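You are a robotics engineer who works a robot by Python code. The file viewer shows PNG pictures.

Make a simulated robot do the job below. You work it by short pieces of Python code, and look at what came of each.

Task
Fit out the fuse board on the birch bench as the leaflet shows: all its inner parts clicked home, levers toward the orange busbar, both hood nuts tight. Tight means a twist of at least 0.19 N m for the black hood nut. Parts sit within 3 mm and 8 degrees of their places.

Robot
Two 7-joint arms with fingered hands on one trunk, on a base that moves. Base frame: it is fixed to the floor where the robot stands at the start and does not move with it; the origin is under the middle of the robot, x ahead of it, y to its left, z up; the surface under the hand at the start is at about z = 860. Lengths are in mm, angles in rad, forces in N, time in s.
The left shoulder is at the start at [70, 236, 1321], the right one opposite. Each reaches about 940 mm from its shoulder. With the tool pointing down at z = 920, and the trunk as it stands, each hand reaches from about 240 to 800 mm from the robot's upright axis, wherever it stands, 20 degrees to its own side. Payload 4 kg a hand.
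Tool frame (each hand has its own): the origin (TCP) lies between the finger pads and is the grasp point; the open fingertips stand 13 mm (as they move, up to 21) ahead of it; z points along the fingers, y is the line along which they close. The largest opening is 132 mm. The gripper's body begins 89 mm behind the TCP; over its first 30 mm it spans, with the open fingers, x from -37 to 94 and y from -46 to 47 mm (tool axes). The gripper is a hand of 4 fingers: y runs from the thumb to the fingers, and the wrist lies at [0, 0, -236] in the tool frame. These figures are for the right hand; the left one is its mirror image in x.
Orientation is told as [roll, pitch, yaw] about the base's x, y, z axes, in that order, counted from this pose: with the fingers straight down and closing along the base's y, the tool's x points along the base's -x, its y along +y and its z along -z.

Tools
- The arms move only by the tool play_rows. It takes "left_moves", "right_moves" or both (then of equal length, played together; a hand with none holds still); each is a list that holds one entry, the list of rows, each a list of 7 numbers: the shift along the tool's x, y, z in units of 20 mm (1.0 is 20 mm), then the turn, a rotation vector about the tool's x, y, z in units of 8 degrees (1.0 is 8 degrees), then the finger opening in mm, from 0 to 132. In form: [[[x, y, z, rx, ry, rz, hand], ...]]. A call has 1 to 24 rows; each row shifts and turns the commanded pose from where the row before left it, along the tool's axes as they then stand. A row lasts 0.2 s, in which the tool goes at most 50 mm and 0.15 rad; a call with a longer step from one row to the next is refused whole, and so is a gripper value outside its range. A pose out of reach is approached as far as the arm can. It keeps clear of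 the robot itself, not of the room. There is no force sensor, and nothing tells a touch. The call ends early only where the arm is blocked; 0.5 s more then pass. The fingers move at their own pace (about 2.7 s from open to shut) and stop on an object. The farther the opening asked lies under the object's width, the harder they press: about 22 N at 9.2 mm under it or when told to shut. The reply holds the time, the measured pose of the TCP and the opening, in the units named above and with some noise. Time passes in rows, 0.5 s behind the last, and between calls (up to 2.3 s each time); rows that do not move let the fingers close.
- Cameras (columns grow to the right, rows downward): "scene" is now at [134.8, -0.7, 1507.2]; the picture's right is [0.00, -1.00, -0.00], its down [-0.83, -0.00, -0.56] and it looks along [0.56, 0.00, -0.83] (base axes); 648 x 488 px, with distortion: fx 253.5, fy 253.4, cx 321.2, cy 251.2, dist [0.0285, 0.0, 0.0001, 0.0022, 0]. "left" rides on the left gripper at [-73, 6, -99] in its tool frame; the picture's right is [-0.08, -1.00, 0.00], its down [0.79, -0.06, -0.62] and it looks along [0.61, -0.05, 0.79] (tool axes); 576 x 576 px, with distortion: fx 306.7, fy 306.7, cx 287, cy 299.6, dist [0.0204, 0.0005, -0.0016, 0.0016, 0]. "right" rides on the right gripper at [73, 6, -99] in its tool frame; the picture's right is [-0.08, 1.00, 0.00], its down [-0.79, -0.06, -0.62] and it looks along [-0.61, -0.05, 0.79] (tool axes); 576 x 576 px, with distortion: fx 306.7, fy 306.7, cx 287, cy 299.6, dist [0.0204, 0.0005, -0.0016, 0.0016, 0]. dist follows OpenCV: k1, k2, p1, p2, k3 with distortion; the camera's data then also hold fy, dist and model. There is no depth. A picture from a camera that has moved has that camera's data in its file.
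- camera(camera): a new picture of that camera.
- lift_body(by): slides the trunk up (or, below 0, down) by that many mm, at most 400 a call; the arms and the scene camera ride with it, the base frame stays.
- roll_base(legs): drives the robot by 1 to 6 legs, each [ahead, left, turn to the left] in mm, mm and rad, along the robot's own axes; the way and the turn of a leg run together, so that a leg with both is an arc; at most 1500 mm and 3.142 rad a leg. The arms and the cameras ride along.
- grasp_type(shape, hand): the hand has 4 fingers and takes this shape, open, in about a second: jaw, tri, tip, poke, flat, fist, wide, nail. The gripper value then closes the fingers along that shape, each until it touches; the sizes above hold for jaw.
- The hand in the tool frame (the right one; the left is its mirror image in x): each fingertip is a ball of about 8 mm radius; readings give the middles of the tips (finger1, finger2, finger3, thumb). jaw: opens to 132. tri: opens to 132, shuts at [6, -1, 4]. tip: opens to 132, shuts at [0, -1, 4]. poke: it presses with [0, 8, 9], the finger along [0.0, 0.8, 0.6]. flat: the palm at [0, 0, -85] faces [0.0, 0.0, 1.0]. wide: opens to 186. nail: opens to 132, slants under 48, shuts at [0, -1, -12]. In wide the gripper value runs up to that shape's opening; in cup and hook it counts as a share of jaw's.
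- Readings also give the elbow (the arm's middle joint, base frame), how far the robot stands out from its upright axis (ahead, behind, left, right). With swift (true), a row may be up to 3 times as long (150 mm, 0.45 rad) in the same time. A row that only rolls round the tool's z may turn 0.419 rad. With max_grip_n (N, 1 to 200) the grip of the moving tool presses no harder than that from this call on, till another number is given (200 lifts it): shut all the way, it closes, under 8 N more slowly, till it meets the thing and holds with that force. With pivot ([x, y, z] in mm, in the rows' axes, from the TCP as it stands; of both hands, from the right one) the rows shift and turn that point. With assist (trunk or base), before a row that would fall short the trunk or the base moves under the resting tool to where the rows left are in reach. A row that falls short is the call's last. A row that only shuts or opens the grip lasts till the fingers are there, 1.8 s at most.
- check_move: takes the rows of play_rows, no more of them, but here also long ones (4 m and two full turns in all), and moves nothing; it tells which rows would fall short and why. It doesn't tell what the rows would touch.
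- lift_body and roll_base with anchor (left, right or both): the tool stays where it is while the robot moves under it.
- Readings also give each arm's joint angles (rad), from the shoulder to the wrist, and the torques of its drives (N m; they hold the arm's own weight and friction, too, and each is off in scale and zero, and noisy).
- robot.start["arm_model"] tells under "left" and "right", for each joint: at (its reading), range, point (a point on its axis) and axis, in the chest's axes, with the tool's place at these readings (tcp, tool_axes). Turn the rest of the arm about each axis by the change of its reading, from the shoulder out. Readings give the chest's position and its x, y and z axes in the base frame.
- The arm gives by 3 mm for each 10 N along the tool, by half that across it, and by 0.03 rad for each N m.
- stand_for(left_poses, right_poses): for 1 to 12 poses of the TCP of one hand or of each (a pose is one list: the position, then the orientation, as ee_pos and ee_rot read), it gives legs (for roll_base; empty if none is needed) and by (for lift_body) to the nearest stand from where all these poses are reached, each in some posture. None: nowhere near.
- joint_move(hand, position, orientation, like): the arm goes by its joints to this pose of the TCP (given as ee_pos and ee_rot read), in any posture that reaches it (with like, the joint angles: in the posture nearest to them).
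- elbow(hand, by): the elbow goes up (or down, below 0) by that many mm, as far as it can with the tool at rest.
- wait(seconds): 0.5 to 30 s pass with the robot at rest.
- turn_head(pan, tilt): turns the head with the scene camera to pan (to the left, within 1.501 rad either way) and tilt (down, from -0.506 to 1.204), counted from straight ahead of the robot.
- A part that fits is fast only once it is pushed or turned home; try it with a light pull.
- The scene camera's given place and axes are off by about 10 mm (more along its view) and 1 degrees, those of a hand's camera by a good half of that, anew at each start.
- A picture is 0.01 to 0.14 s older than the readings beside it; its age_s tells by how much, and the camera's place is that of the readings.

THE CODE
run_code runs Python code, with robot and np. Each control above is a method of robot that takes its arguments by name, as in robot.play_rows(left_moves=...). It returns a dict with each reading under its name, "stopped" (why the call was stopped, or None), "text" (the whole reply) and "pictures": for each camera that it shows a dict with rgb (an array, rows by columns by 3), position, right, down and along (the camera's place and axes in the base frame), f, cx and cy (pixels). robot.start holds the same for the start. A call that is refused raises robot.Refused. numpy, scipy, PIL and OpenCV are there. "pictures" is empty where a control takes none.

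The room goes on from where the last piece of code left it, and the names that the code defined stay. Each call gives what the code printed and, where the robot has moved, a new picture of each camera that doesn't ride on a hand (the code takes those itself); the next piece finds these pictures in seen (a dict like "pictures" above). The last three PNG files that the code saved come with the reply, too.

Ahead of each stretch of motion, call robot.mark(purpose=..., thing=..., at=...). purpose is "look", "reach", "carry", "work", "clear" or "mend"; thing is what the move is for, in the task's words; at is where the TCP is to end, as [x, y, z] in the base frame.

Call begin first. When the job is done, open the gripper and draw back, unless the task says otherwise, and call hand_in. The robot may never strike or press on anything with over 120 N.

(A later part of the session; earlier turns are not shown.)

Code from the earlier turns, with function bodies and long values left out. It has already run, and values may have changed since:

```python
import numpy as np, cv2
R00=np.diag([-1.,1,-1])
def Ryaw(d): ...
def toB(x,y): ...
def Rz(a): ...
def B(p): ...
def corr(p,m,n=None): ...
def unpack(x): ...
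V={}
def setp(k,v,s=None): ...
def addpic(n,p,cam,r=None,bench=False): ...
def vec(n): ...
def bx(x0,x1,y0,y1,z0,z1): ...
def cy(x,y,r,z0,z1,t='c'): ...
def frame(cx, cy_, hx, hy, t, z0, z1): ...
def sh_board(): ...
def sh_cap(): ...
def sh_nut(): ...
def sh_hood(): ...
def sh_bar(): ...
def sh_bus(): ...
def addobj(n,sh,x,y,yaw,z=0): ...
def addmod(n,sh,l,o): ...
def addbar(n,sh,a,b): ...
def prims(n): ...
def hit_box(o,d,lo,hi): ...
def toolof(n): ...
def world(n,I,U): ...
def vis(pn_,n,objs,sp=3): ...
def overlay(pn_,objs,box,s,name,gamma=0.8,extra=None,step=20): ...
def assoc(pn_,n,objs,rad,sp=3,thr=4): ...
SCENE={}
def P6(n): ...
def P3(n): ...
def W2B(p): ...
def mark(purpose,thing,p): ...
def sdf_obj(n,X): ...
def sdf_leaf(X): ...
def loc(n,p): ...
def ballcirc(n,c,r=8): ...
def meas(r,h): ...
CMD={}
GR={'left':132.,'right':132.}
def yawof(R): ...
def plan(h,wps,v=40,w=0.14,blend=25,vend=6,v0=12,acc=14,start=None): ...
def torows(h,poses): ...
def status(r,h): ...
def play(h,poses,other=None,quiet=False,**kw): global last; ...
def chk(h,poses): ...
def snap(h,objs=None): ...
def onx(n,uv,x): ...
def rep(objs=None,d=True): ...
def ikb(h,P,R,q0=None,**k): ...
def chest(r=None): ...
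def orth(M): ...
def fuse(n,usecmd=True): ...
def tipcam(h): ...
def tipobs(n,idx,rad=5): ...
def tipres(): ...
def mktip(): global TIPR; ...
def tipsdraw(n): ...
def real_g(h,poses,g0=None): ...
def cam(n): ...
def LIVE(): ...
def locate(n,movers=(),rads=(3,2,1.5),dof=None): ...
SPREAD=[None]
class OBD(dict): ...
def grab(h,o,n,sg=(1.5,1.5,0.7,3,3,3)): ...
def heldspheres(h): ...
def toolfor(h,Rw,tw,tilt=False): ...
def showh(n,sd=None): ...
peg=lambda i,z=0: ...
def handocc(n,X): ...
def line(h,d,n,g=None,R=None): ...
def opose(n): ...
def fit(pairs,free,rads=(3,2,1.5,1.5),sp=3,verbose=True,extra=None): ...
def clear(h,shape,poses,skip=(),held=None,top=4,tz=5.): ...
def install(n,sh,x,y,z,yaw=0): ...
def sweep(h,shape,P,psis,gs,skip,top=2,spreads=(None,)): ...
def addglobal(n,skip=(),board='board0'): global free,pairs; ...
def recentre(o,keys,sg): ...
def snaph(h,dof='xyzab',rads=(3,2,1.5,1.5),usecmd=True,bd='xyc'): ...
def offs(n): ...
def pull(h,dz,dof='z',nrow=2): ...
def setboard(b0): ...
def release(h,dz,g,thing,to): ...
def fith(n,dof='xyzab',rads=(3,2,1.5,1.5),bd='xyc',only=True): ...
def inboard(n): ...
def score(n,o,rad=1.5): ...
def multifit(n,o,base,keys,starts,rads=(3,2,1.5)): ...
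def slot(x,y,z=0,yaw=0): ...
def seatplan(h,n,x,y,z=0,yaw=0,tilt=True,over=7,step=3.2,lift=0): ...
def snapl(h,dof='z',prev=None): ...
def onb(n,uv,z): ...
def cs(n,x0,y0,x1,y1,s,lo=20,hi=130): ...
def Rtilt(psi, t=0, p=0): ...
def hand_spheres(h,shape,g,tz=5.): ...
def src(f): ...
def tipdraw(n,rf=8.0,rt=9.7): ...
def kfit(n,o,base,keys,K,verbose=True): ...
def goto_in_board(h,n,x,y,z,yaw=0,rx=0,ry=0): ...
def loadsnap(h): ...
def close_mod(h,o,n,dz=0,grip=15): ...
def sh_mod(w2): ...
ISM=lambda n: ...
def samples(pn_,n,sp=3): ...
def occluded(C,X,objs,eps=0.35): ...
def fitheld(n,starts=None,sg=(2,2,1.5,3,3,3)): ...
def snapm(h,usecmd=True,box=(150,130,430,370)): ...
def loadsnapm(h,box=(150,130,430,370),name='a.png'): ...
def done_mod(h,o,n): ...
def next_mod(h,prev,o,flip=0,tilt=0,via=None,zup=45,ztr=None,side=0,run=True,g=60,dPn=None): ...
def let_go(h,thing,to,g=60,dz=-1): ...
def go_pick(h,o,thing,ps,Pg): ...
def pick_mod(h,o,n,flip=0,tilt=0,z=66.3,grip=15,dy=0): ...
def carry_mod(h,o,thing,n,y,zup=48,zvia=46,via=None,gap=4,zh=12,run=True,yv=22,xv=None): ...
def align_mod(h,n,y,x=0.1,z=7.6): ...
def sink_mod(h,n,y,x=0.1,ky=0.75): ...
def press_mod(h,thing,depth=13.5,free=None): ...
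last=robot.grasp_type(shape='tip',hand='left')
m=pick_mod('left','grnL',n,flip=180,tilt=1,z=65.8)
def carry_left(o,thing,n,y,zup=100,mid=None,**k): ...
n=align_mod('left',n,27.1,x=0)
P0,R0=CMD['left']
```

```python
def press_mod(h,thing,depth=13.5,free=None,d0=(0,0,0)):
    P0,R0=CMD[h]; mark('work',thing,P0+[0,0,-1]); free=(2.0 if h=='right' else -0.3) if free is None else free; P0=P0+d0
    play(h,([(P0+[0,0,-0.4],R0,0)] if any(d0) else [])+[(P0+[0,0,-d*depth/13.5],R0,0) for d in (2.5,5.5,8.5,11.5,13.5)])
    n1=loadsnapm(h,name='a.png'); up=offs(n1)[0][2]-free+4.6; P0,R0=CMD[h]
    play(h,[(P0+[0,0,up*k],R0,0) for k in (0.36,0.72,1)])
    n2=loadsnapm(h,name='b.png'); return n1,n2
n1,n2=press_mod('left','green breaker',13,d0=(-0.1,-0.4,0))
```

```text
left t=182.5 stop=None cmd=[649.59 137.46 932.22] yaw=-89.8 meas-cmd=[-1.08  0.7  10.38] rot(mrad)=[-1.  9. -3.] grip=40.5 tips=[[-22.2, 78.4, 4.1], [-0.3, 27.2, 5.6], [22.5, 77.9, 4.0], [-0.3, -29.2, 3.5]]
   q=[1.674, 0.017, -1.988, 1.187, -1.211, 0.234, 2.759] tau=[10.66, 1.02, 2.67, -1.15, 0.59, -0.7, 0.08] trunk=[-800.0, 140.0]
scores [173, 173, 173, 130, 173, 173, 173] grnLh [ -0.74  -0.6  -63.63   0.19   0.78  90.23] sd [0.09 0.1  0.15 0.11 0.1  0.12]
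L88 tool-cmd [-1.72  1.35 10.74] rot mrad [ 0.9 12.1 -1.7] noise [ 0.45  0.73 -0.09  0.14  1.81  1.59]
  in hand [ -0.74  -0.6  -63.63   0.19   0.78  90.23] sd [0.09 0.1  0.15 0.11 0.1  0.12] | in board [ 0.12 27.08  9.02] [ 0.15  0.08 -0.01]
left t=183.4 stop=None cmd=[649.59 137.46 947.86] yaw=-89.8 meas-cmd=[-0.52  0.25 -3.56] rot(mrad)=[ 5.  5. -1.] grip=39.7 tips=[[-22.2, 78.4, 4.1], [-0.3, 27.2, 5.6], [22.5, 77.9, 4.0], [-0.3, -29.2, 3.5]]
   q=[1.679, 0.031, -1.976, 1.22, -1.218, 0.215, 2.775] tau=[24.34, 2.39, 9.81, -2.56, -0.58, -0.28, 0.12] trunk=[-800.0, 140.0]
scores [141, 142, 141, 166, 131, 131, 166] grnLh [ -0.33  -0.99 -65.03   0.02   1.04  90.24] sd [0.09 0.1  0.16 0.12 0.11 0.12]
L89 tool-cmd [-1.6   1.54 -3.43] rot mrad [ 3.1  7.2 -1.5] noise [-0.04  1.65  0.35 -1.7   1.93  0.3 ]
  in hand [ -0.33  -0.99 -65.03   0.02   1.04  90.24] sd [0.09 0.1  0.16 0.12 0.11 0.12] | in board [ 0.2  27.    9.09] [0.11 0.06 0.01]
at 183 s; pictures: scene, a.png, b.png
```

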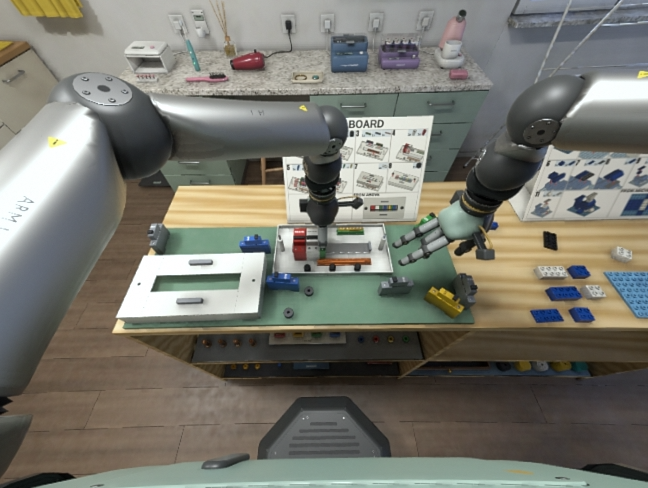

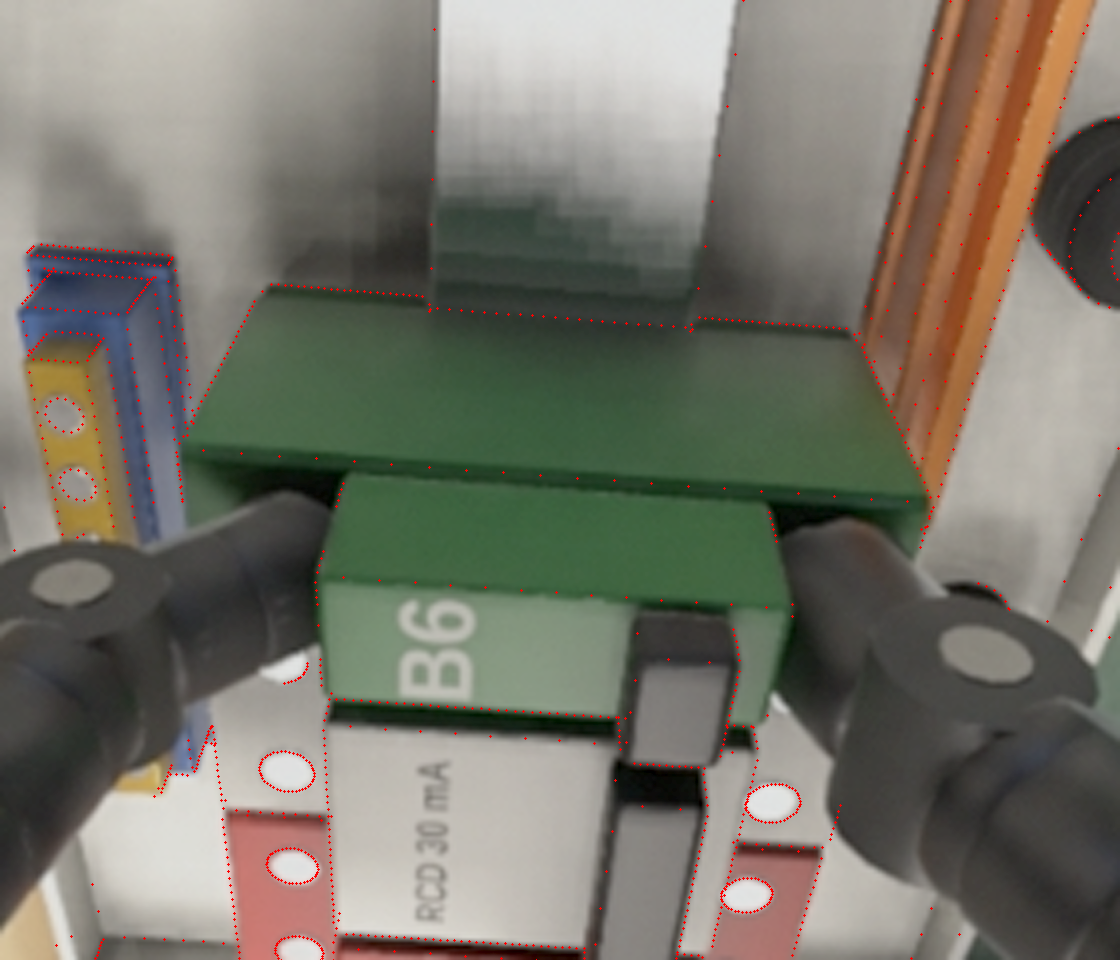

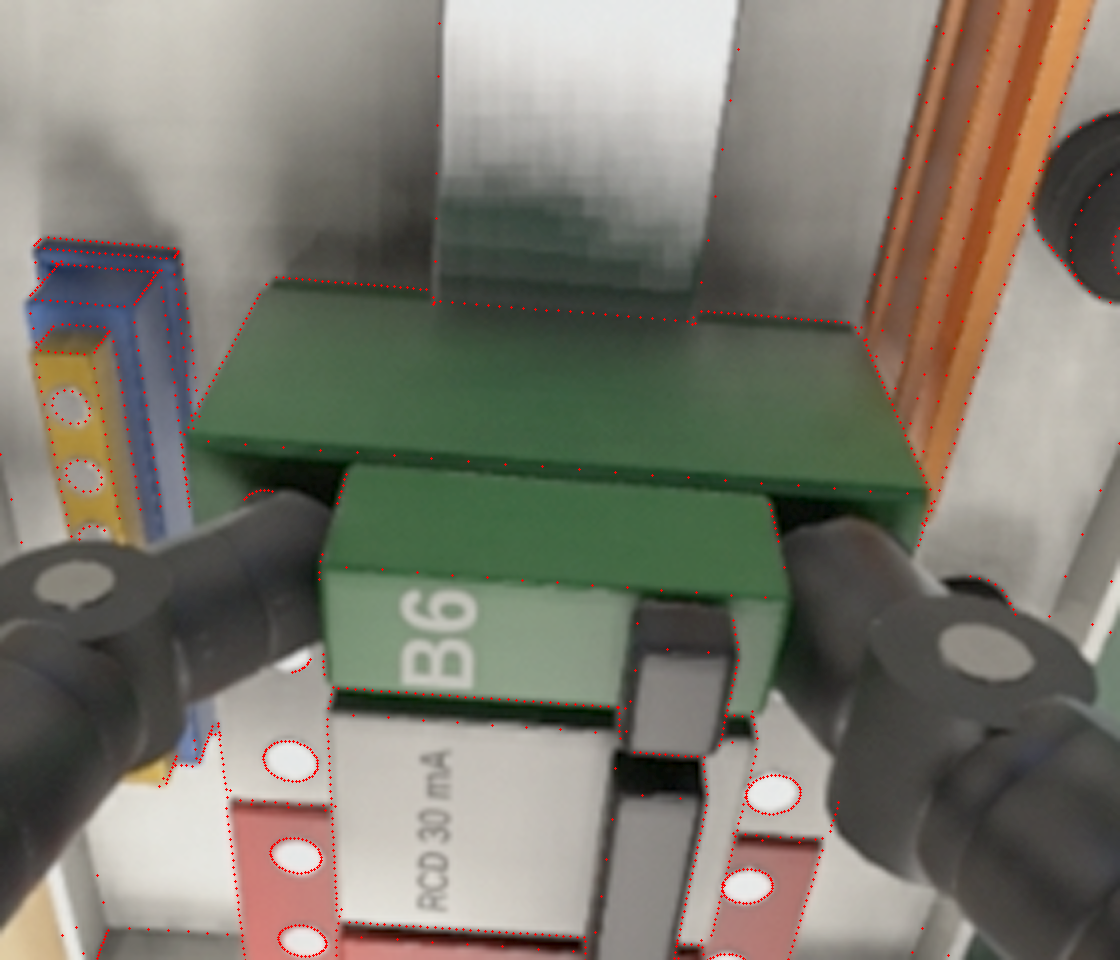

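```python
done_mod('left','grnL',n2)
def next_mod(h,o,flip=0,tilt=0,via=None,zup=45,side=0,g=58,z=66.0):
    P0,R0=CMD[h]; dP=np.array([-0.2,-0.6,1.2]) if h=='right' else np.array([-1.4,0.7,-0.5])
    Pg=loc(o,[0,0,z]); Rg=Rtilt(90+flip+vec(o)[5],tilt); Pe=Pg-dP+[0,0,26]
    ty=R0[:,1]*side; ztr=P0[2]+zup
    wp=[(P0+ty+[0,0,18],R0,g,14),(np.r_[(P0+0.1*(Pe-P0))[:2],ztr],R0,g,26)]+(via or [])+[(np.r_[(Pe+0.06*(P0-Pe))[:2],max(ztr-5,Pe[2]+20)],Rg,g),(Pe,Rg,g,14)]
    ps=plan(h,wp,v0=7,vend=4,w=0.145); out=[]
    for s_ in (102,88):
        SPREAD[0]=s_; out.append(clear(h,'tip',[(p+dP,r,g) for p,r,g in ps[1:]],top=4))
    SPREAD[0]=None; c_=chk(h,ps); print(len(ps),*out,c_[:100],sep='\n')
    return ps,Pg,c_.startswith('every') and min(a[0][1][0] for a in out)>6
let_go('left','green breaker',CMD['left'][0]+[0,0,45],g=58)
ps,Pg,ok=next_mod('left','gr3',flip=180,tilt=1)
if ok: n=go_pick('left','gr3','grey breaker',ps,Pg)
```

```text
grnLI [ 0.2  27.    9.09  0.11  0.06  0.01]
opened 57.6 [[-22.5, 102.5, -12.3], [-0.5, 36.3, 5.4], [23.0, 103.0, -11.8], [0.3, -37.6, 3.7]]
18
[('rcdI', (14.2, 'thumbtip')), ('grnLI', (14.5, 'thumbtip')), ('gr3', (15.0, 'thumbtip')), ('mainI', (24.6, 'thumbtip'))]
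[('rcdI', (14.2, 'thumbtip')), ('grnLI', (14.5, 'thumbtip')), ('gr3', (15.0, 'thumbtip')), ('mainI', (24.6, 'thumbtip'))]
every row is in reach
left fingertips at the last pose, as now bent (base frame): [[930.0, 336.0, 97
left t=189.3 stop=None cmd=[680.45 616.82 962.81] yaw=-84.8 meas-cmd=[-1.28  2.23  1.89] rot(mrad)=[-4.  6. -8.] grip=57.6 tips=[[-22.0, 103.4, -11.8], [-0.5, 36.3, 5.4], [23.0, 103.0, -11.8], [-0.4, -39.2, 3.9]]
   q=[1.785, 0.759, -2.239, 1.035, -1.173, 0.389, 1.955] tau=[20.45, -2.06, 7.66, -2.89, 0.1, -0.1, 0.17] trunk=[-800.0, 140.0]
L90 tool [679.89 618.68 962.85] tool-cmd [-0.57  1.86  0.03] rot mrad [-4.   6.2 -7.6] noise [ 0.37  0.52 -0.49 -0.84 -0.37 -0.21]
   gr3 [679.42 617.09   0.     0.     0.     5.68] sd [0.13 0.16 0.12]
at 189 s; pictures: scene, a.png
```

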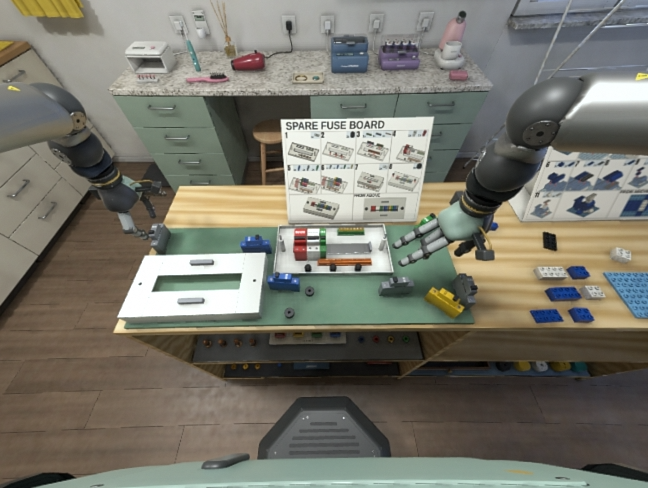

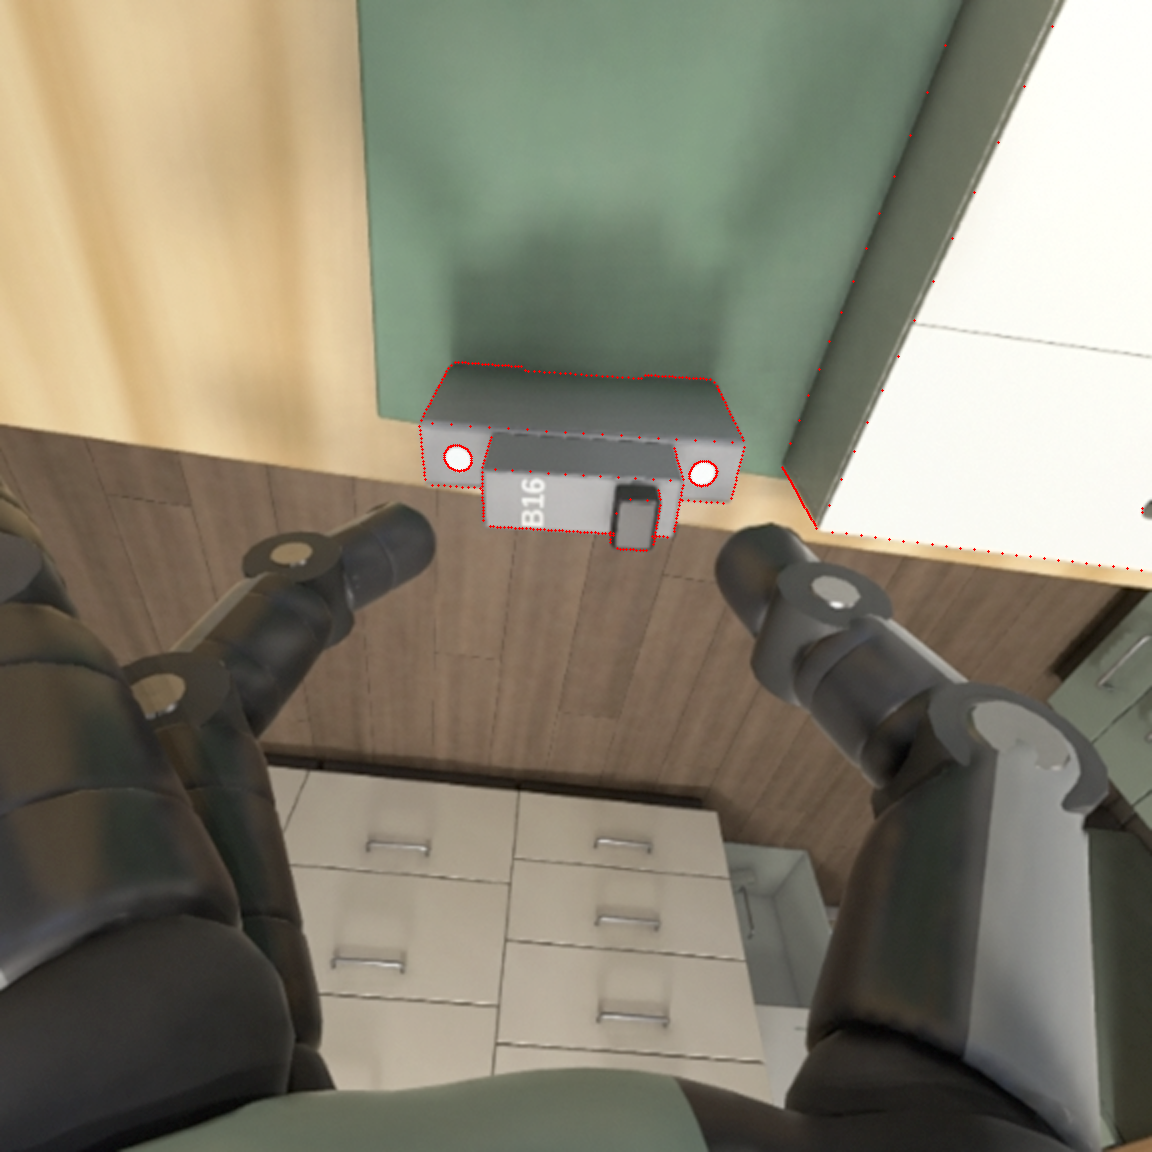

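```python
m=pick_mod('left','gr3',n,flip=180,tilt=1,z=65.6)
```

```text
[('gr3', (3.4, 'thumbtip')), ('hood', (28.3, 'thumbtip')), ('mat', (51.9, 'thumbtip'))]
left t=191.0 stop=None cmd=[679.99 615.22 935.88] yaw=-83.9 meas-cmd=[-1.48  1.31  1.52] rot(mrad)=[ 1.  3. -2.] grip=57.6 tips=[[-22.0, 103.4, -11.8], [-0.5, 36.3, 5.4], [23.0, 103.0, -11.8], [-0.4, -39.2, 3.9]]
   q=[1.73, 0.764, -2.215, 1.047, -1.131, 0.344, 1.995] tau=[20.07, -2.14, 7.78, -2.79, 0.03, -0.07, 0.14] trunk=[-800.0, 140.0]
L91 tool [678.72 615.15 936.61] tool-cmd [-1.27 -0.07  0.73] rot mrad [ 2.1  3.4 -3.2] noise [ 0.53  0.12  0.1  -0.65  0.64 -0.42]
   gr3 [679.27 617.09   0.     0.     0.     5.98] sd [0.12 0.18 0.11]
tool in module [-0.75 -1.87 66.29]
NOT CLOSED
at 191 s; pictures: scene, a.png
```

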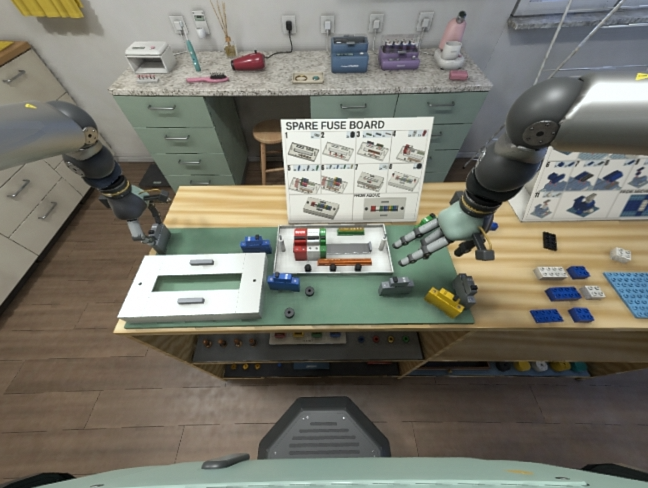

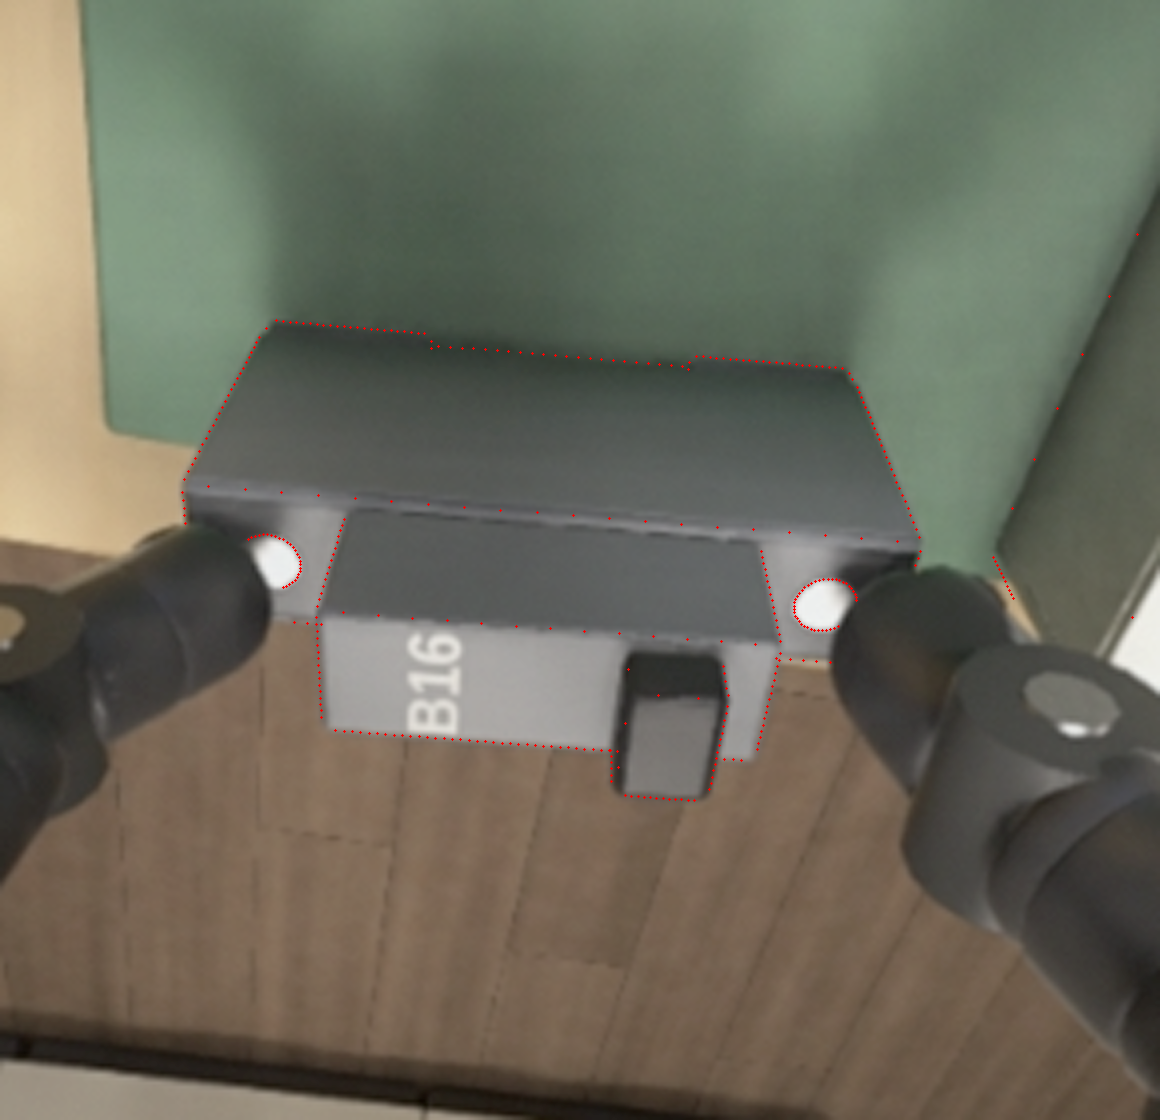

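```python
def close_mod(h,o,n,d=(0,0,0),grip=15,tilt=1):
    grab(h,o,n); P0,R0=CMD[h]; P1=P0+d
    U=toolof(n)[0]@R00; dl=U.T@np.array(d,float)
    for a,x in zip('xyz',dl): V[f'{o}h.{a}']-=x
    play(h,[(P1,R0,GR[h]),(P1,R0,0)],max_grip_n=grip)
    m=snap(h,LIVE()); fuse(m); SCENE[m].append(f'{o}h@{m}')
    fit([(m,a) for a in LIVE()],P6(m),rads=(3,2,1.5),verbose=False)
    fitheld(m,[{},{'y':1},{'y':-1},{'y':-2},{'y':2},{'x':1},{'x':-1}])
    overlay(m,SCENE[m],(150,130,430,370),4.5,'a.png',step=0,gamma=0.7); return m
m=close_mod('left','gr3','L91',d=(0,1.7,-0.5))
```

```text
gr3h [ -1.49  -0.64 -66.3   -0.33   1.2   90.05]
left t=192.7 stop=None cmd=[679.99 616.92 935.38] yaw=-83.9 meas-cmd=[-0.77  0.99  0.32] rot(mrad)=[ 1.  3. -2.] grip=39.5 tips=[[-23.3, 93.2, -5.2], [-0.4, 28.3, 5.6], [22.7, 94.0, -4.9], [0.7, -29.5, 3.1]]
   q=[1.726, 0.763, -2.217, 1.037, -1.129, 0.349, 1.99] tau=[20.39, -2.04, 7.74, -2.82, 0.11, -0.1, 0.11] trunk=[-800.0, 140.0]
scores [181, 181, 181, 181, 148, 181, 181] gr3h [ -0.29  -0.94 -64.62  -0.02   1.11  90.01] sd [0.08 0.09 0.15 0.11 0.1  0.12]
L92 tool-cmd [-1.15  0.23 -0.82] rot mrad [ 1.3  3.1 -3.5] noise [-0.76 -0.34 -0.97 -0.72  0.28 -0.45]
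  in hand [ -0.29  -0.94 -64.62  -0.02   1.11  90.01] sd [0.08 0.09 0.15 0.11 0.1  0.12] | in board [ 34.48 505.16  -0.38] [ 0.27 -0.1   5.54]
at 193 s; pictures: scene, a.png
```

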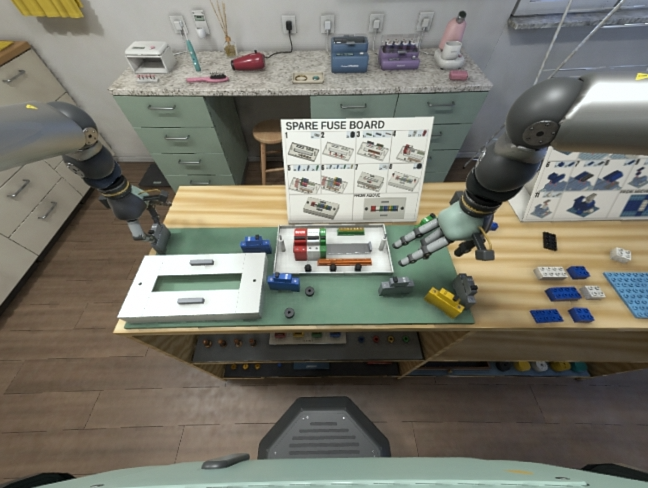

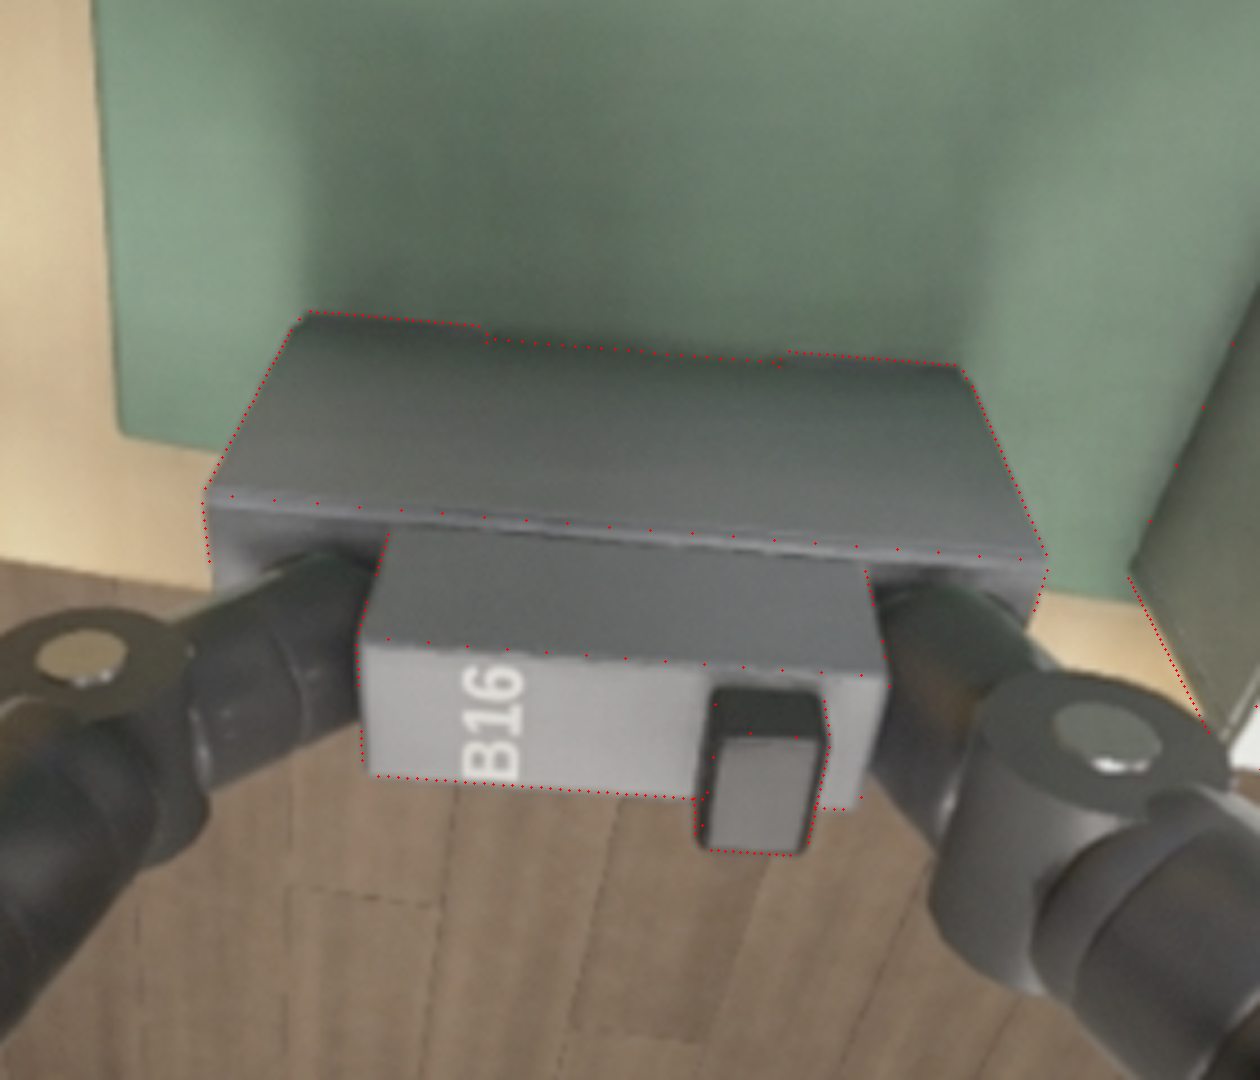

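```python
n=carry_left('gr3','grey breaker',m,9)
if isinstance(n,str): n=align_mod('left',n,8.6,x=0)
```

```text
21
[('hood', (28.6, 'held')), ('blu2', (102.2, 'held')), ('board', (199.2, 'held')), ('blu1', (206.7, 'held')), ('leaflet', (213.5, 'outtip'))]
[('busI', (3.8, 'held')), ('grnLI', (4.5, 'held')), ('board', (5.8, 'held')), ('bbarI', (16.6, 'held')), ('mainI', (19.5, 'held'))]
[('grnLI', (14.6, 'held')), ('mainI', (19.5, 'held')), ('rcdI', (20.1, 'held')), ('blu2', (27.7, 'held'))]
every row is in reach
left fingertips at the last pose, as now bent (base frame): [[736.0, -136.0, 961.0], [680.0, -94.0
left t=197.9 stop=None cmd=[649.45 116.42 953.72] yaw=-89.6 meas-cmd=[-1.04  1.75 -0.22] rot(mrad)=[-2.  1.  3.] grip=39.3 tips=[[-23.1, 77.1, 4.1], [-0.2, 27.3, 5.2], [23.4, 78.5, 3.1], [0.7, -29.5, 3.1]]
   q=[1.723, -0.035, -2.026, 1.185, -1.183, 0.29, 2.819] tau=[21.42, 1.64, 8.73, -2.17, 0.16, -0.08, 0.08] trunk=[-800.0, 140.0]
board [648.43 111.63   0.     0.     0.     0.42]
scores [169, 144, 169, 169, 140, 140, 169] gr3h [ -0.49  -0.94 -64.62   0.5    1.17  90.08] sd [0.09 0.11 0.16 0.12 0.12 0.14]
L93 tool-cmd [-0.92  1.1  -0.48] rot mrad [-2.   2.6  2.1] noise [-0.03  0.08  0.07 -0.83  1.51  0.  ]
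  in hand [ -0.49  -0.94 -64.62   0.5    1.17  90.08] sd [0.09 0.11 0.16 0.12 0.12 0.14] | in board [ 0.29  6.27 18.29] [0.41 0.21 0.15]
shift [-0.55  2.78 -4.22] turn deg [-0.41 -0.21 -0.15]
left t=198.9 stop=None cmd=[648.91 119.21 949.5 ] yaw=-89.8 meas-cmd=[-0.81  1.6  -0.1 ] rot(mrad)=[5. 5. 3.] grip=39.3 tips=[[-23.1, 77.1, 4.1], [-0.2, 27.3, 5.2], [23.4, 78.5, 3.1], [0.7, -29.5, 3.1]]
   q=[1.716, -0.028, -2.028, 1.192, -1.178, 0.283, 2.817] tau=[21.59, 0.86, 8.48, -2.6, 0.11, -0.11, 0.13] trunk=[-800.0, 140.0]
board [648.4  111.37   0.     0.     0.     0.36]
scores [170, 169, 170, 170, 169, 170, 170] gr3h [ -0.36  -0.82 -64.7    0.37   1.05  90.13] sd [0.09 0.1  0.16 0.12 0.11 0.14]
L94 tool-cmd [-1.03  0.65 -0.05] rot mrad [4.9 6.6 2.9] noise [ 0.    0.03 -0.01 -0.28  1.97  0.01]
  in hand [ -0.36  -0.82 -64.7    0.37   1.05  90.13] sd [0.09 0.1  0.16 0.12 0.11 0.14] | in board [-0.23  8.73 14.44] [0.27 0.1  0.16]
at 199 s; pictures: scene, a.png
```

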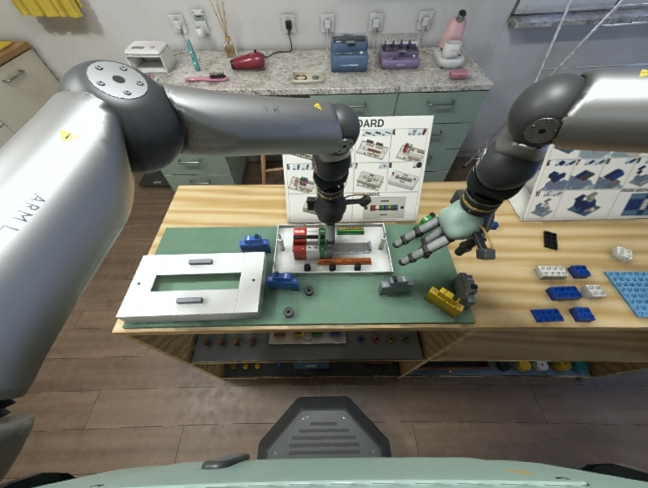

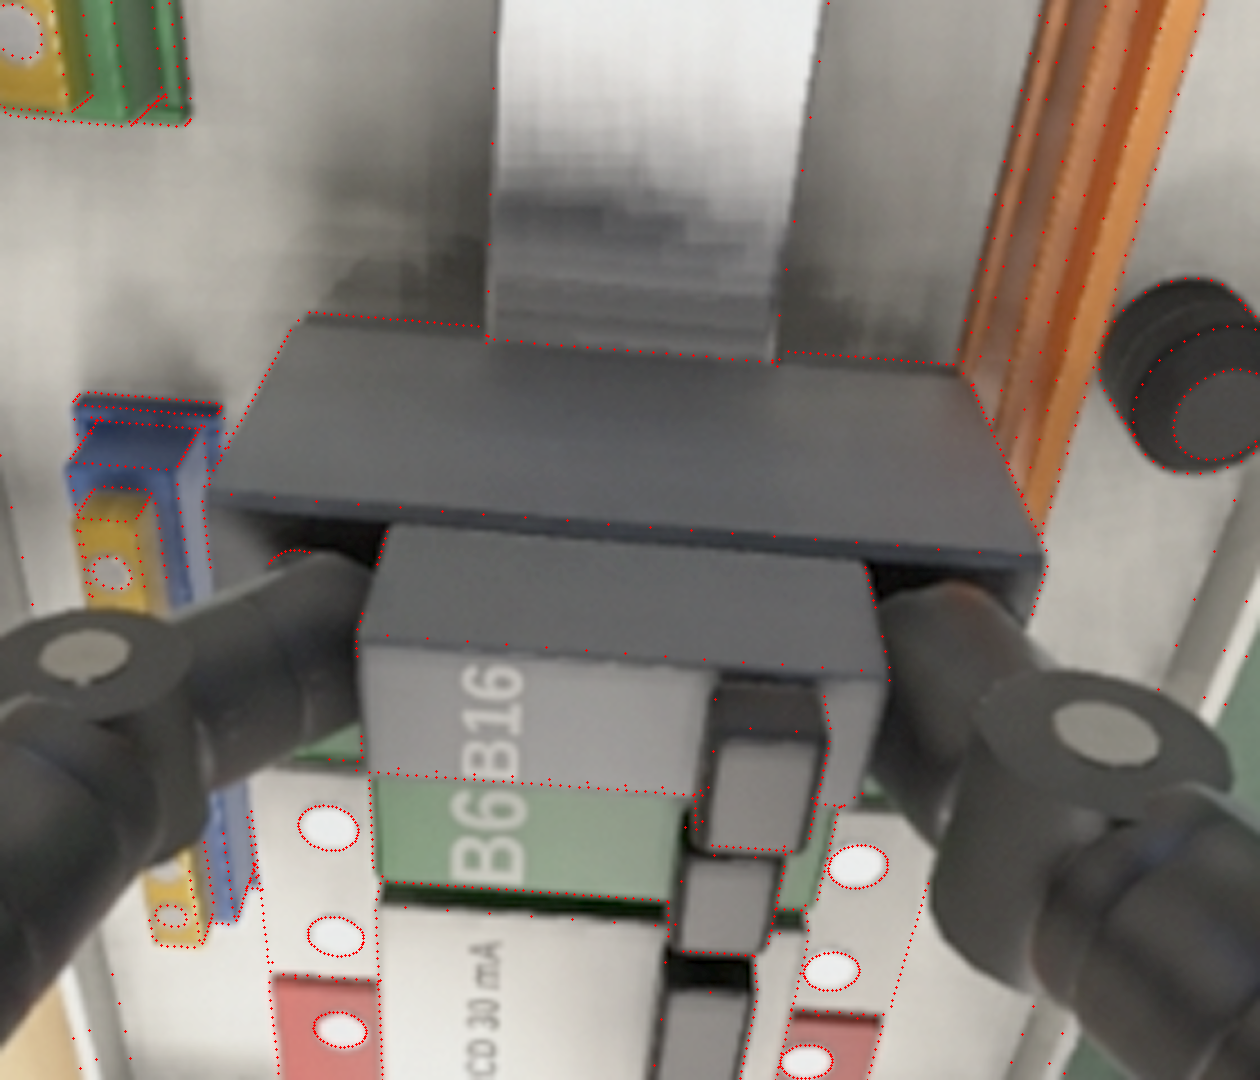

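```python
def seat_mod(h,n,y,thing,x=0.05,ky=0.7):
    n3=sink_mod(h,n,y,x=x,ky=ky)
    if n3 is None: return None,None
    p,e=inboard(n3)
    if p[2]>11.4 or abs(p[1]-y)>1.2 or abs(e[0])>1.3 or abs(e[1])>1.2: print('NOT PRESSED'); return n3,None
    return press_mod(h,thing,12+p[2]-9)
n1,n2=seat_mod('left',n,8.7,'grey breaker')
```

```text
left over 0.28106312191297333 -0.03158215789301799 [0.27 0.1  0.16]
left t=199.8 stop=None cmd=[649.08 119.18 944.86] yaw=-89.8 meas-cmd=[0.08 0.28 1.84] rot(mrad)=[5. 5. 3.] grip=39.3 tips=[[-23.1, 77.1, 4.1], [-0.2, 27.3, 5.2], [23.4, 78.5, 3.1], [0.7, -29.5, 3.1]]
   q=[1.707, -0.033, -2.032, 1.183, -1.175, 0.279, 2.815] tau=[21.5, 0.84, 8.37, -2.37, 0.12, -0.12, 0.08] trunk=[-800.0, 140.0]
board [648.49 111.74   0.     0.     0.     0.31]
scores [182, 182, 182, 182, 182, 182, 182] gr3h [ -0.69  -0.94 -64.26   0.41   1.17  89.99] sd [0.09 0.09 0.15 0.11 0.1  0.12]
L95 tool-cmd [-0.68  0.6   0.16] rot mrad [5.1 6.5 2.2] noise [-0.01 -0.04 -0.89 -0.18  2.03  0.01]
  in hand [ -0.69  -0.94 -64.26   0.41   1.17  89.99] sd [0.09 0.09 0.15 0.11 0.1  0.12] | in board [ 0.08  8.62 10.44] [0.32 0.22 0.02]
left t=201.1 stop=None cmd=[649.08 119.18 931.42] yaw=-89.8 meas-cmd=[-1.01  1.4  11.78] rot(mrad)=[ 5. 11.  5.] grip=40.4 tips=[[-23.1, 77.1, 4.1], [0.1, 27.5, 5.0], [23.4, 78.5, 3.1], [0.7, -29.5, 3.1]]
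   q=[1.696, -0.042, -2.035, 1.154, -1.176, 0.29, 2.796] tau=[10.38, -0.46, 3.75, 0.16, 0.85, -0.12, 0.22] trunk=[-800.0, 140.0]
scores [168, 168, 168, 168, 168, 168, 168] gr3h [ -0.69  -0.13 -63.08   0.33   0.69  89.96] sd [0.09 0.1  0.15 0.11 0.11 0.12]
L96 tool-cmd [-1.07  1.13 11.18] rot mrad [ 3.7 12.8  1.8] noise [ 0.45  0.13 -0.33 -1.25  1.66 -1.89]
  in hand [ -0.69  -0.13 -63.08   0.33   0.69  89.96] sd [0.09 0.1  0.15 0.11 0.11 0.12] | in board [0.09 9.07 9.21] [ 0.16  0.1  -0.03]
left t=202.0 stop=None cmd=[649.08 119.18 947.51] yaw=-89.8 meas-cmd=[-0.51  1.14 -3.01] rot(mrad)=[7. 7. 4.] grip=40.0 tips=[[-23.1, 77.1, 4.1], [0.1, 27.5, 5.0], [23.4, 78.5, 3.1], [0.7, -29.5, 3.1]]
   q=[1.703, -0.028, -2.021, 1.187, -1.183, 0.271, 2.812] tau=[24.1, 1.81, 10.79, -2.54, 0.03, 0.11, 0.18] trunk=[-800.0, 140.0]
scores [151, 151, 151, 163, 126, 126, 163] gr3h [ -0.42  -0.58 -64.5    0.22   0.95  90.01] sd [0.09 0.1  0.16 0.13 0.11 0.12]
L97 tool-cmd [-0.9   1.19 -3.39] rot mrad [6.4 8.4 1.2] noise [ 0.53  0.18 -0.38 -1.81  1.95 -1.32]
  in hand [ -0.42  -0.58 -64.5    0.22   0.95  90.01] sd [0.09 0.1  0.16 0.13 0.11 0.12] | in board [0.11 9.03 9.3 ] [ 0.21  0.11 -0.01]
at 202 s; pictures: scene, a.png, b.png
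```

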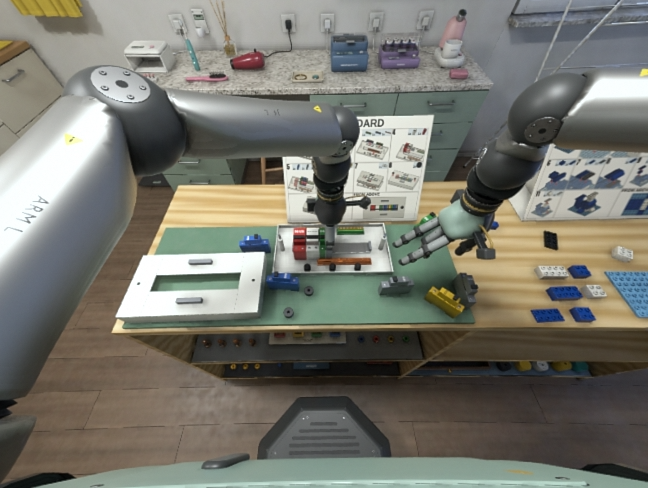

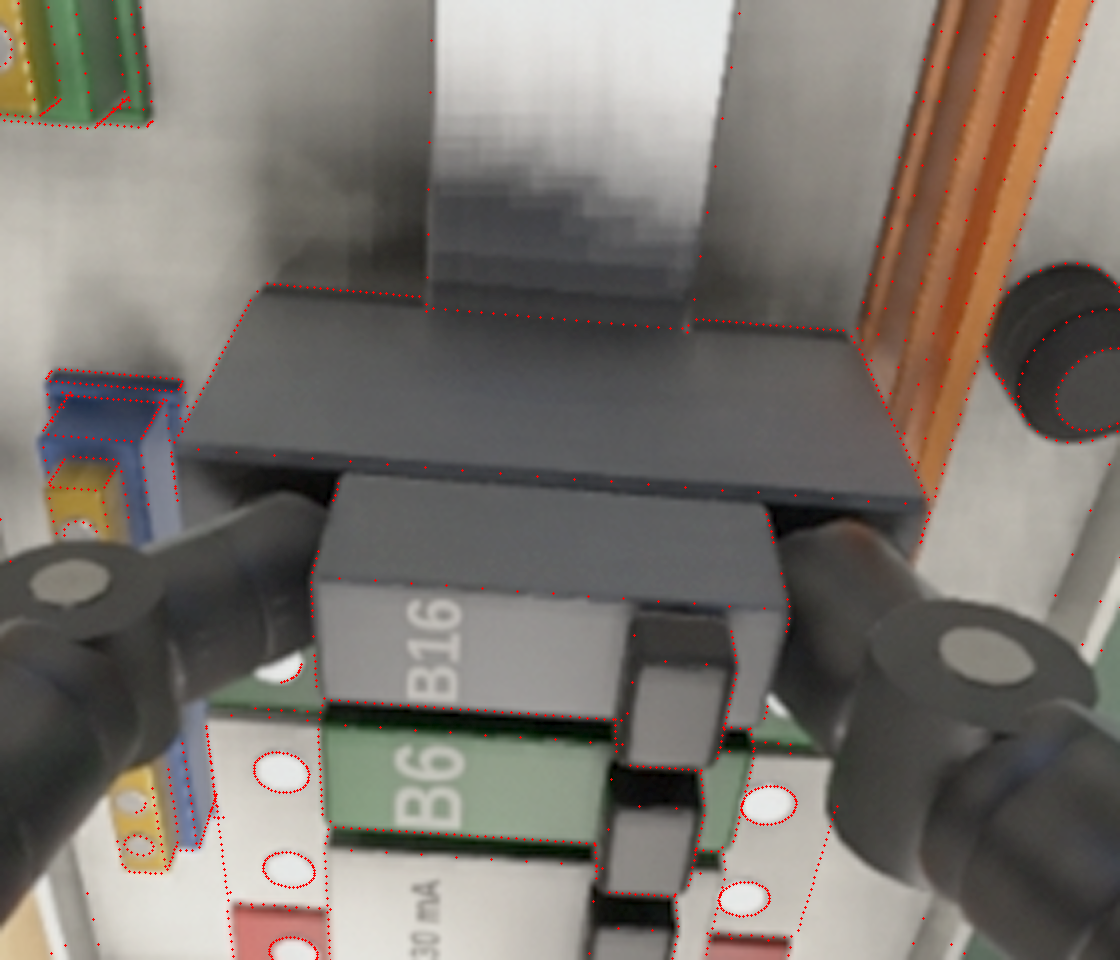

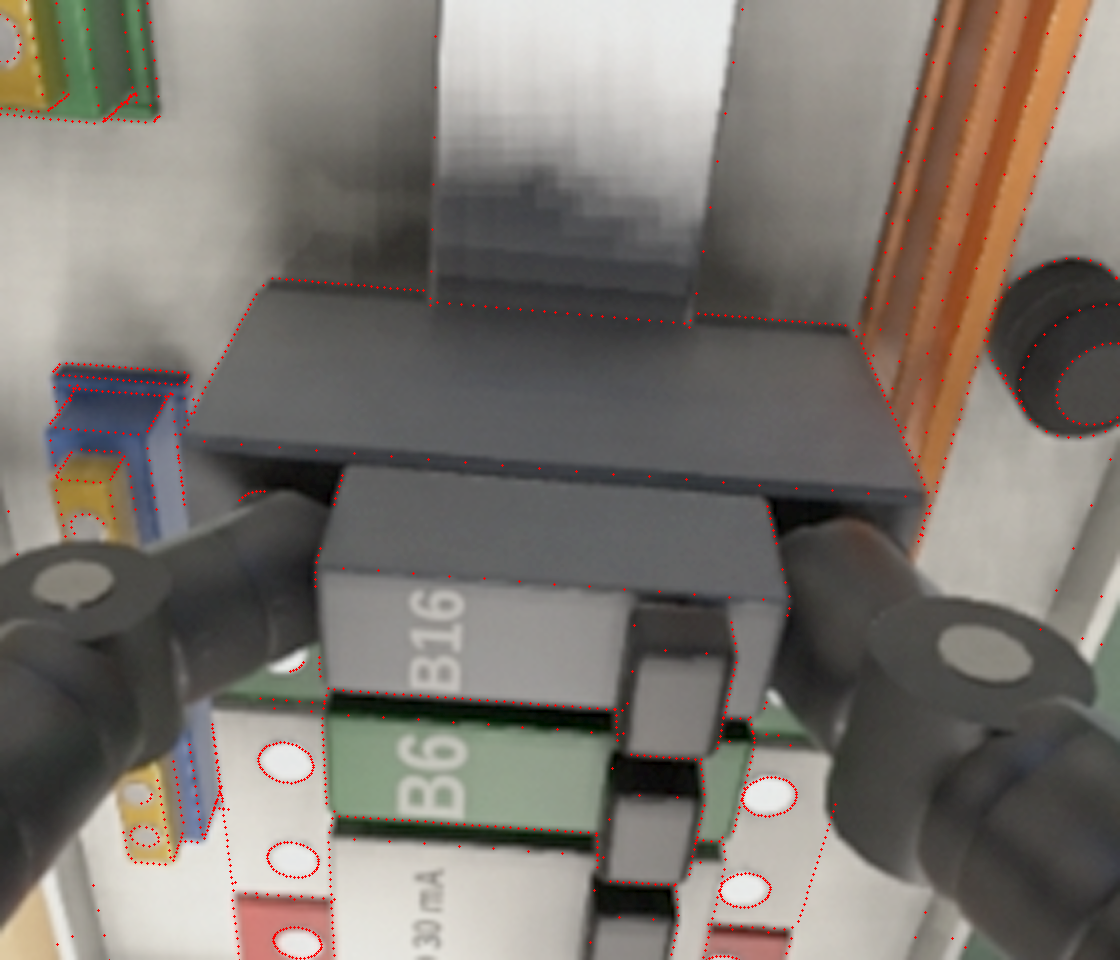

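```python
done_mod('left','gr3',n2)
for o,h,fl in [('blu2','left',0),('blu1','left',180),('blu1','right',0),('blu2','right',0),('blu2','right',180)]:
    P=loc(o,[0,0,66]); psi=90+fl+vec(o)[5]
    for t in (0,2):
        res=[]
        for s_,g in ((103,58),(90,40),(77,40)):
            SPREAD[0]=s_; res.append(clear(h,'tip',[(P+[0,0,dz],Rtilt(psi,t),g) for dz in (0,5,10,25)],skip=(o,),top=2))
        print(o,h,round(psi),t,res)
    SPREAD[0]=None; q=ikb(h,P,Ryaw(psi)); print('   ik',q[0],round(q[1],2),round(q[3],2))
for y in (-9,-81):
  for psi in (90,270):
    Rw,tw=slot(0,y,68); q=ikb('left',tw,Ryaw(psi),q0=np.r_[last['left_joint angles'][:6],-0.3 if psi==90 else 2.8]); print(y,psi,q[0],round(q[1],2),round(q[3],2))
```

```text
gr3I [ 0.11  9.03  9.3   0.21  0.11 -0.01]
blu2 left 184 0 [[('mainI', (2.2, 'outtip')), ('board', (14.8, 'mid1'))], [('board', (11.7, 'out0')), ('mainI', (14.9, 'outtip'))], [('board', (5.3, 'outtip')), ('hood', (26.5, 'thumbtip'))]]
blu2 left 184 2 [[('mainI', (3.6, 'outtip')), ('board', (15.4, 'mid1'))], [('board', (12.2, 'out0')), ('mainI', (15.1, 'outtip'))], [('board', (6.2, 'outtip')), ('hood', (25.9, 'thumbtip'))]]
   ik [ 1.7   0.48 -2.01  1.45 -1.2   0.16  1.03] 0.0 0.26
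blu1 left 175 0 [[('hood', (17.9, 'thumbtip')), ('nutA', (42.1, 'midtip'))], [('hood', (24.2, 'thumbtip')), ('board', (43.6, 'thumbtip'))], [('hood', (24.2, 'thumbtip')), ('board', (38.3, 'outtip'))]]
blu1 left 175 2 [[('hood', (16.9, 'thumbtip')), ('board', (42.3, 'thumbtip'))], [('hood', (23.7, 'thumbtip')), ('board', (42.8, 'thumbtip'))], [('hood', (23.7, 'thumbtip')), ('board', (40.8, 'outtip'))]]
   ik [ 1.74  0.42 -2.01  1.89 -1.17  0.03  1.35] 0.0 0.3
blu1 right -5 0 [[('hood', (19.4, 'midtip')), ('nutA', (41.4, 'thumbtip'))], [('hood', (19.0, 'outtip')), ('board', (44.0, 'midtip'))], [('hood', (13.1, 'outtip')), ('board', (44.0, 'midtip'))]]
blu1 right -5 2 [[('hood', (20.2, 'midtip')), ('nutA', (40.2, 'thumbtip'))], [('hood', (22.1, 'outtip')), ('nutA', (44.4, 'thumbtip'))], [('hood', (15.8, 'outtip')), ('nutA', (44.4, 'thumbtip'))]]
   ik [ 1.7  -0.13 -1.97  1.46 -1.17  0.18  1.69] 0.0 0.27
blu2 right 184 0 [[('mainI', (2.2, 'outtip')), ('board', (14.8, 'mid1'))], [('board', (11.7, 'out0')), ('mainI', (14.9, 'outtip'))], [('board', (5.3, 'outtip')), ('hood', (26.5, 'thumbtip'))]]
blu2 right 184 2 [[('mainI', (3.6, 'outtip')), ('board', (15.4, 'mid1'))], [('board', (12.2, 'out0')), ('mainI', (15.1, 'outtip'))], [('board', (6.2, 'outtip')), ('hood', (25.9, 'thumbtip'))]]
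   ik [ 1.68 -0.4  -2.57  0.62 -0.84  0.86 -1.66] 130.01 0.0
blu2 right 364 0 [[('board', (19.2, 'thumb1')), ('hood', (26.9, 'midtip'))], [('hood', (19.2, 'outtip')), ('board', (23.4, 'thumb1'))], [('hood', (13.4, 'outtip')), ('board', (23.4, 'thumb1'))]]
blu2 right 364 2 [[('board', (17.8, 'thumb1')), ('hood', (27.6, 'midtip'))], [('board', (21.8, 'thumb1')), ('hood', (22.3, 'outtip'))], [('hood', (16.1, 'outtip')), ('board', (21.8, 'thumb1'))]]
   ik [ 1.62 -0.4  -2.49  0.52 -1.02  0.81  1.3 ] 142.81 0.0
-9 90 [ 1.68 -0.1  -2.02  1.06 -1.21  0.32 -0.38] 0.0 0.26
-9 270 [ 1.6  -0.09 -1.87  1.   -1.33  0.19  2.67] 0.0 0.14
-81 90 [ 1.64 -0.37 -2.11  0.72 -1.23  0.46 -0.42] 0.0 0.03
-81 270 [ 1.57 -0.37 -1.94  0.61 -1.35  0.3   2.58] 0.0 0.03
at 202 s; pictures: none, as the robot has not moved
```

```python
let_go('left','grey breaker',CMD['left'][0]+[0,0,45],g=58)
ps,Pg,ok=next_mod('left','blu2',flip=0,tilt=2)
if ok: n=go_pick('left','blu2','blue breaker',ps,Pg)
for dx in (0,1.5,2.5):
    SPREAD[0]=103; print(dx,clear('left','tip',[(loc('blu2',[dx,0,66+dz]),Rtilt(90+vec('blu2')[5],2),58) for dz in (0,3,6,10,15,25)],top=3))
SPREAD[0]=None
```

```text
opened 57.6 [[-23.0, 100.6, -10.1], [0.5, 36.9, 4.7], [22.6, 101.7, -11.1], [-0.2, -38.0, 4.5]]
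16
[('blu2', (14.9, 'thumbtip')), ('gr3I', (17.1, 'thumbtip')), ('mainI', (17.2, 'outtip')), ('grnLI', (17.6, 'thumbtip'))]
[('blu2', (14.9, 'thumbtip')), ('gr3I', (17.1, 'thumbtip')), ('grnLI', (17.6, 'thumbtip')), ('mainI', (20.2, 'outtip'))]
every row is in reach
left fingertips at the last pose, as now bent (base frame): [[670.0, 27.0, 977
left t=208.0 stop=None cmd=[647.15 331.47 962.81] yaw=-176.1 meas-cmd=[-1.2   1.43 -0.11] rot(mrad)=[ 2.  5. -1.] grip=57.6 tips=[[-23.0, 100.6, -10.1], [0.5, 36.9, 4.7], [23.2, 100.5, -9.8], [-0.2, -38.0, 4.5]]
   q=[1.855, 0.473, -2.189, 1.534, -1.063, 0.286, 1.115] tau=[20.16, -1.13, 8.92, -2.5, 0.05, -0.02, 0.18] trunk=[-800.0, 140.0]
L98 tool [645.26 332.68 962.25] tool-cmd [-1.89  1.21 -0.56] rot mrad [ 1.5  5.3 -3.3] noise [-0.7   0.87 -0.22 -0.33  0.58 -2.44]
   blu2 [645.57 332.64   0.     0.     0.    93.82] sd [0.06 0.07 0.12]
0 [('blu2', (3.1, 'thumbtip')), ('mainI', (4.0, 'outtip')), ('board', (15.8, 'mid1'))]
1.5 [('blu2', (3.1, 'thumbtip')), ('mainI', (5.4, 'outtip')), ('board', (17.3, 'mid1'))]
2.5 [('blu2', (3.1, 'thumbtip')), ('mainI', (6.4, 'outtip')), ('board', (18.3, 'mid1'))]
at 208 s; pictures: scene, a.png
```

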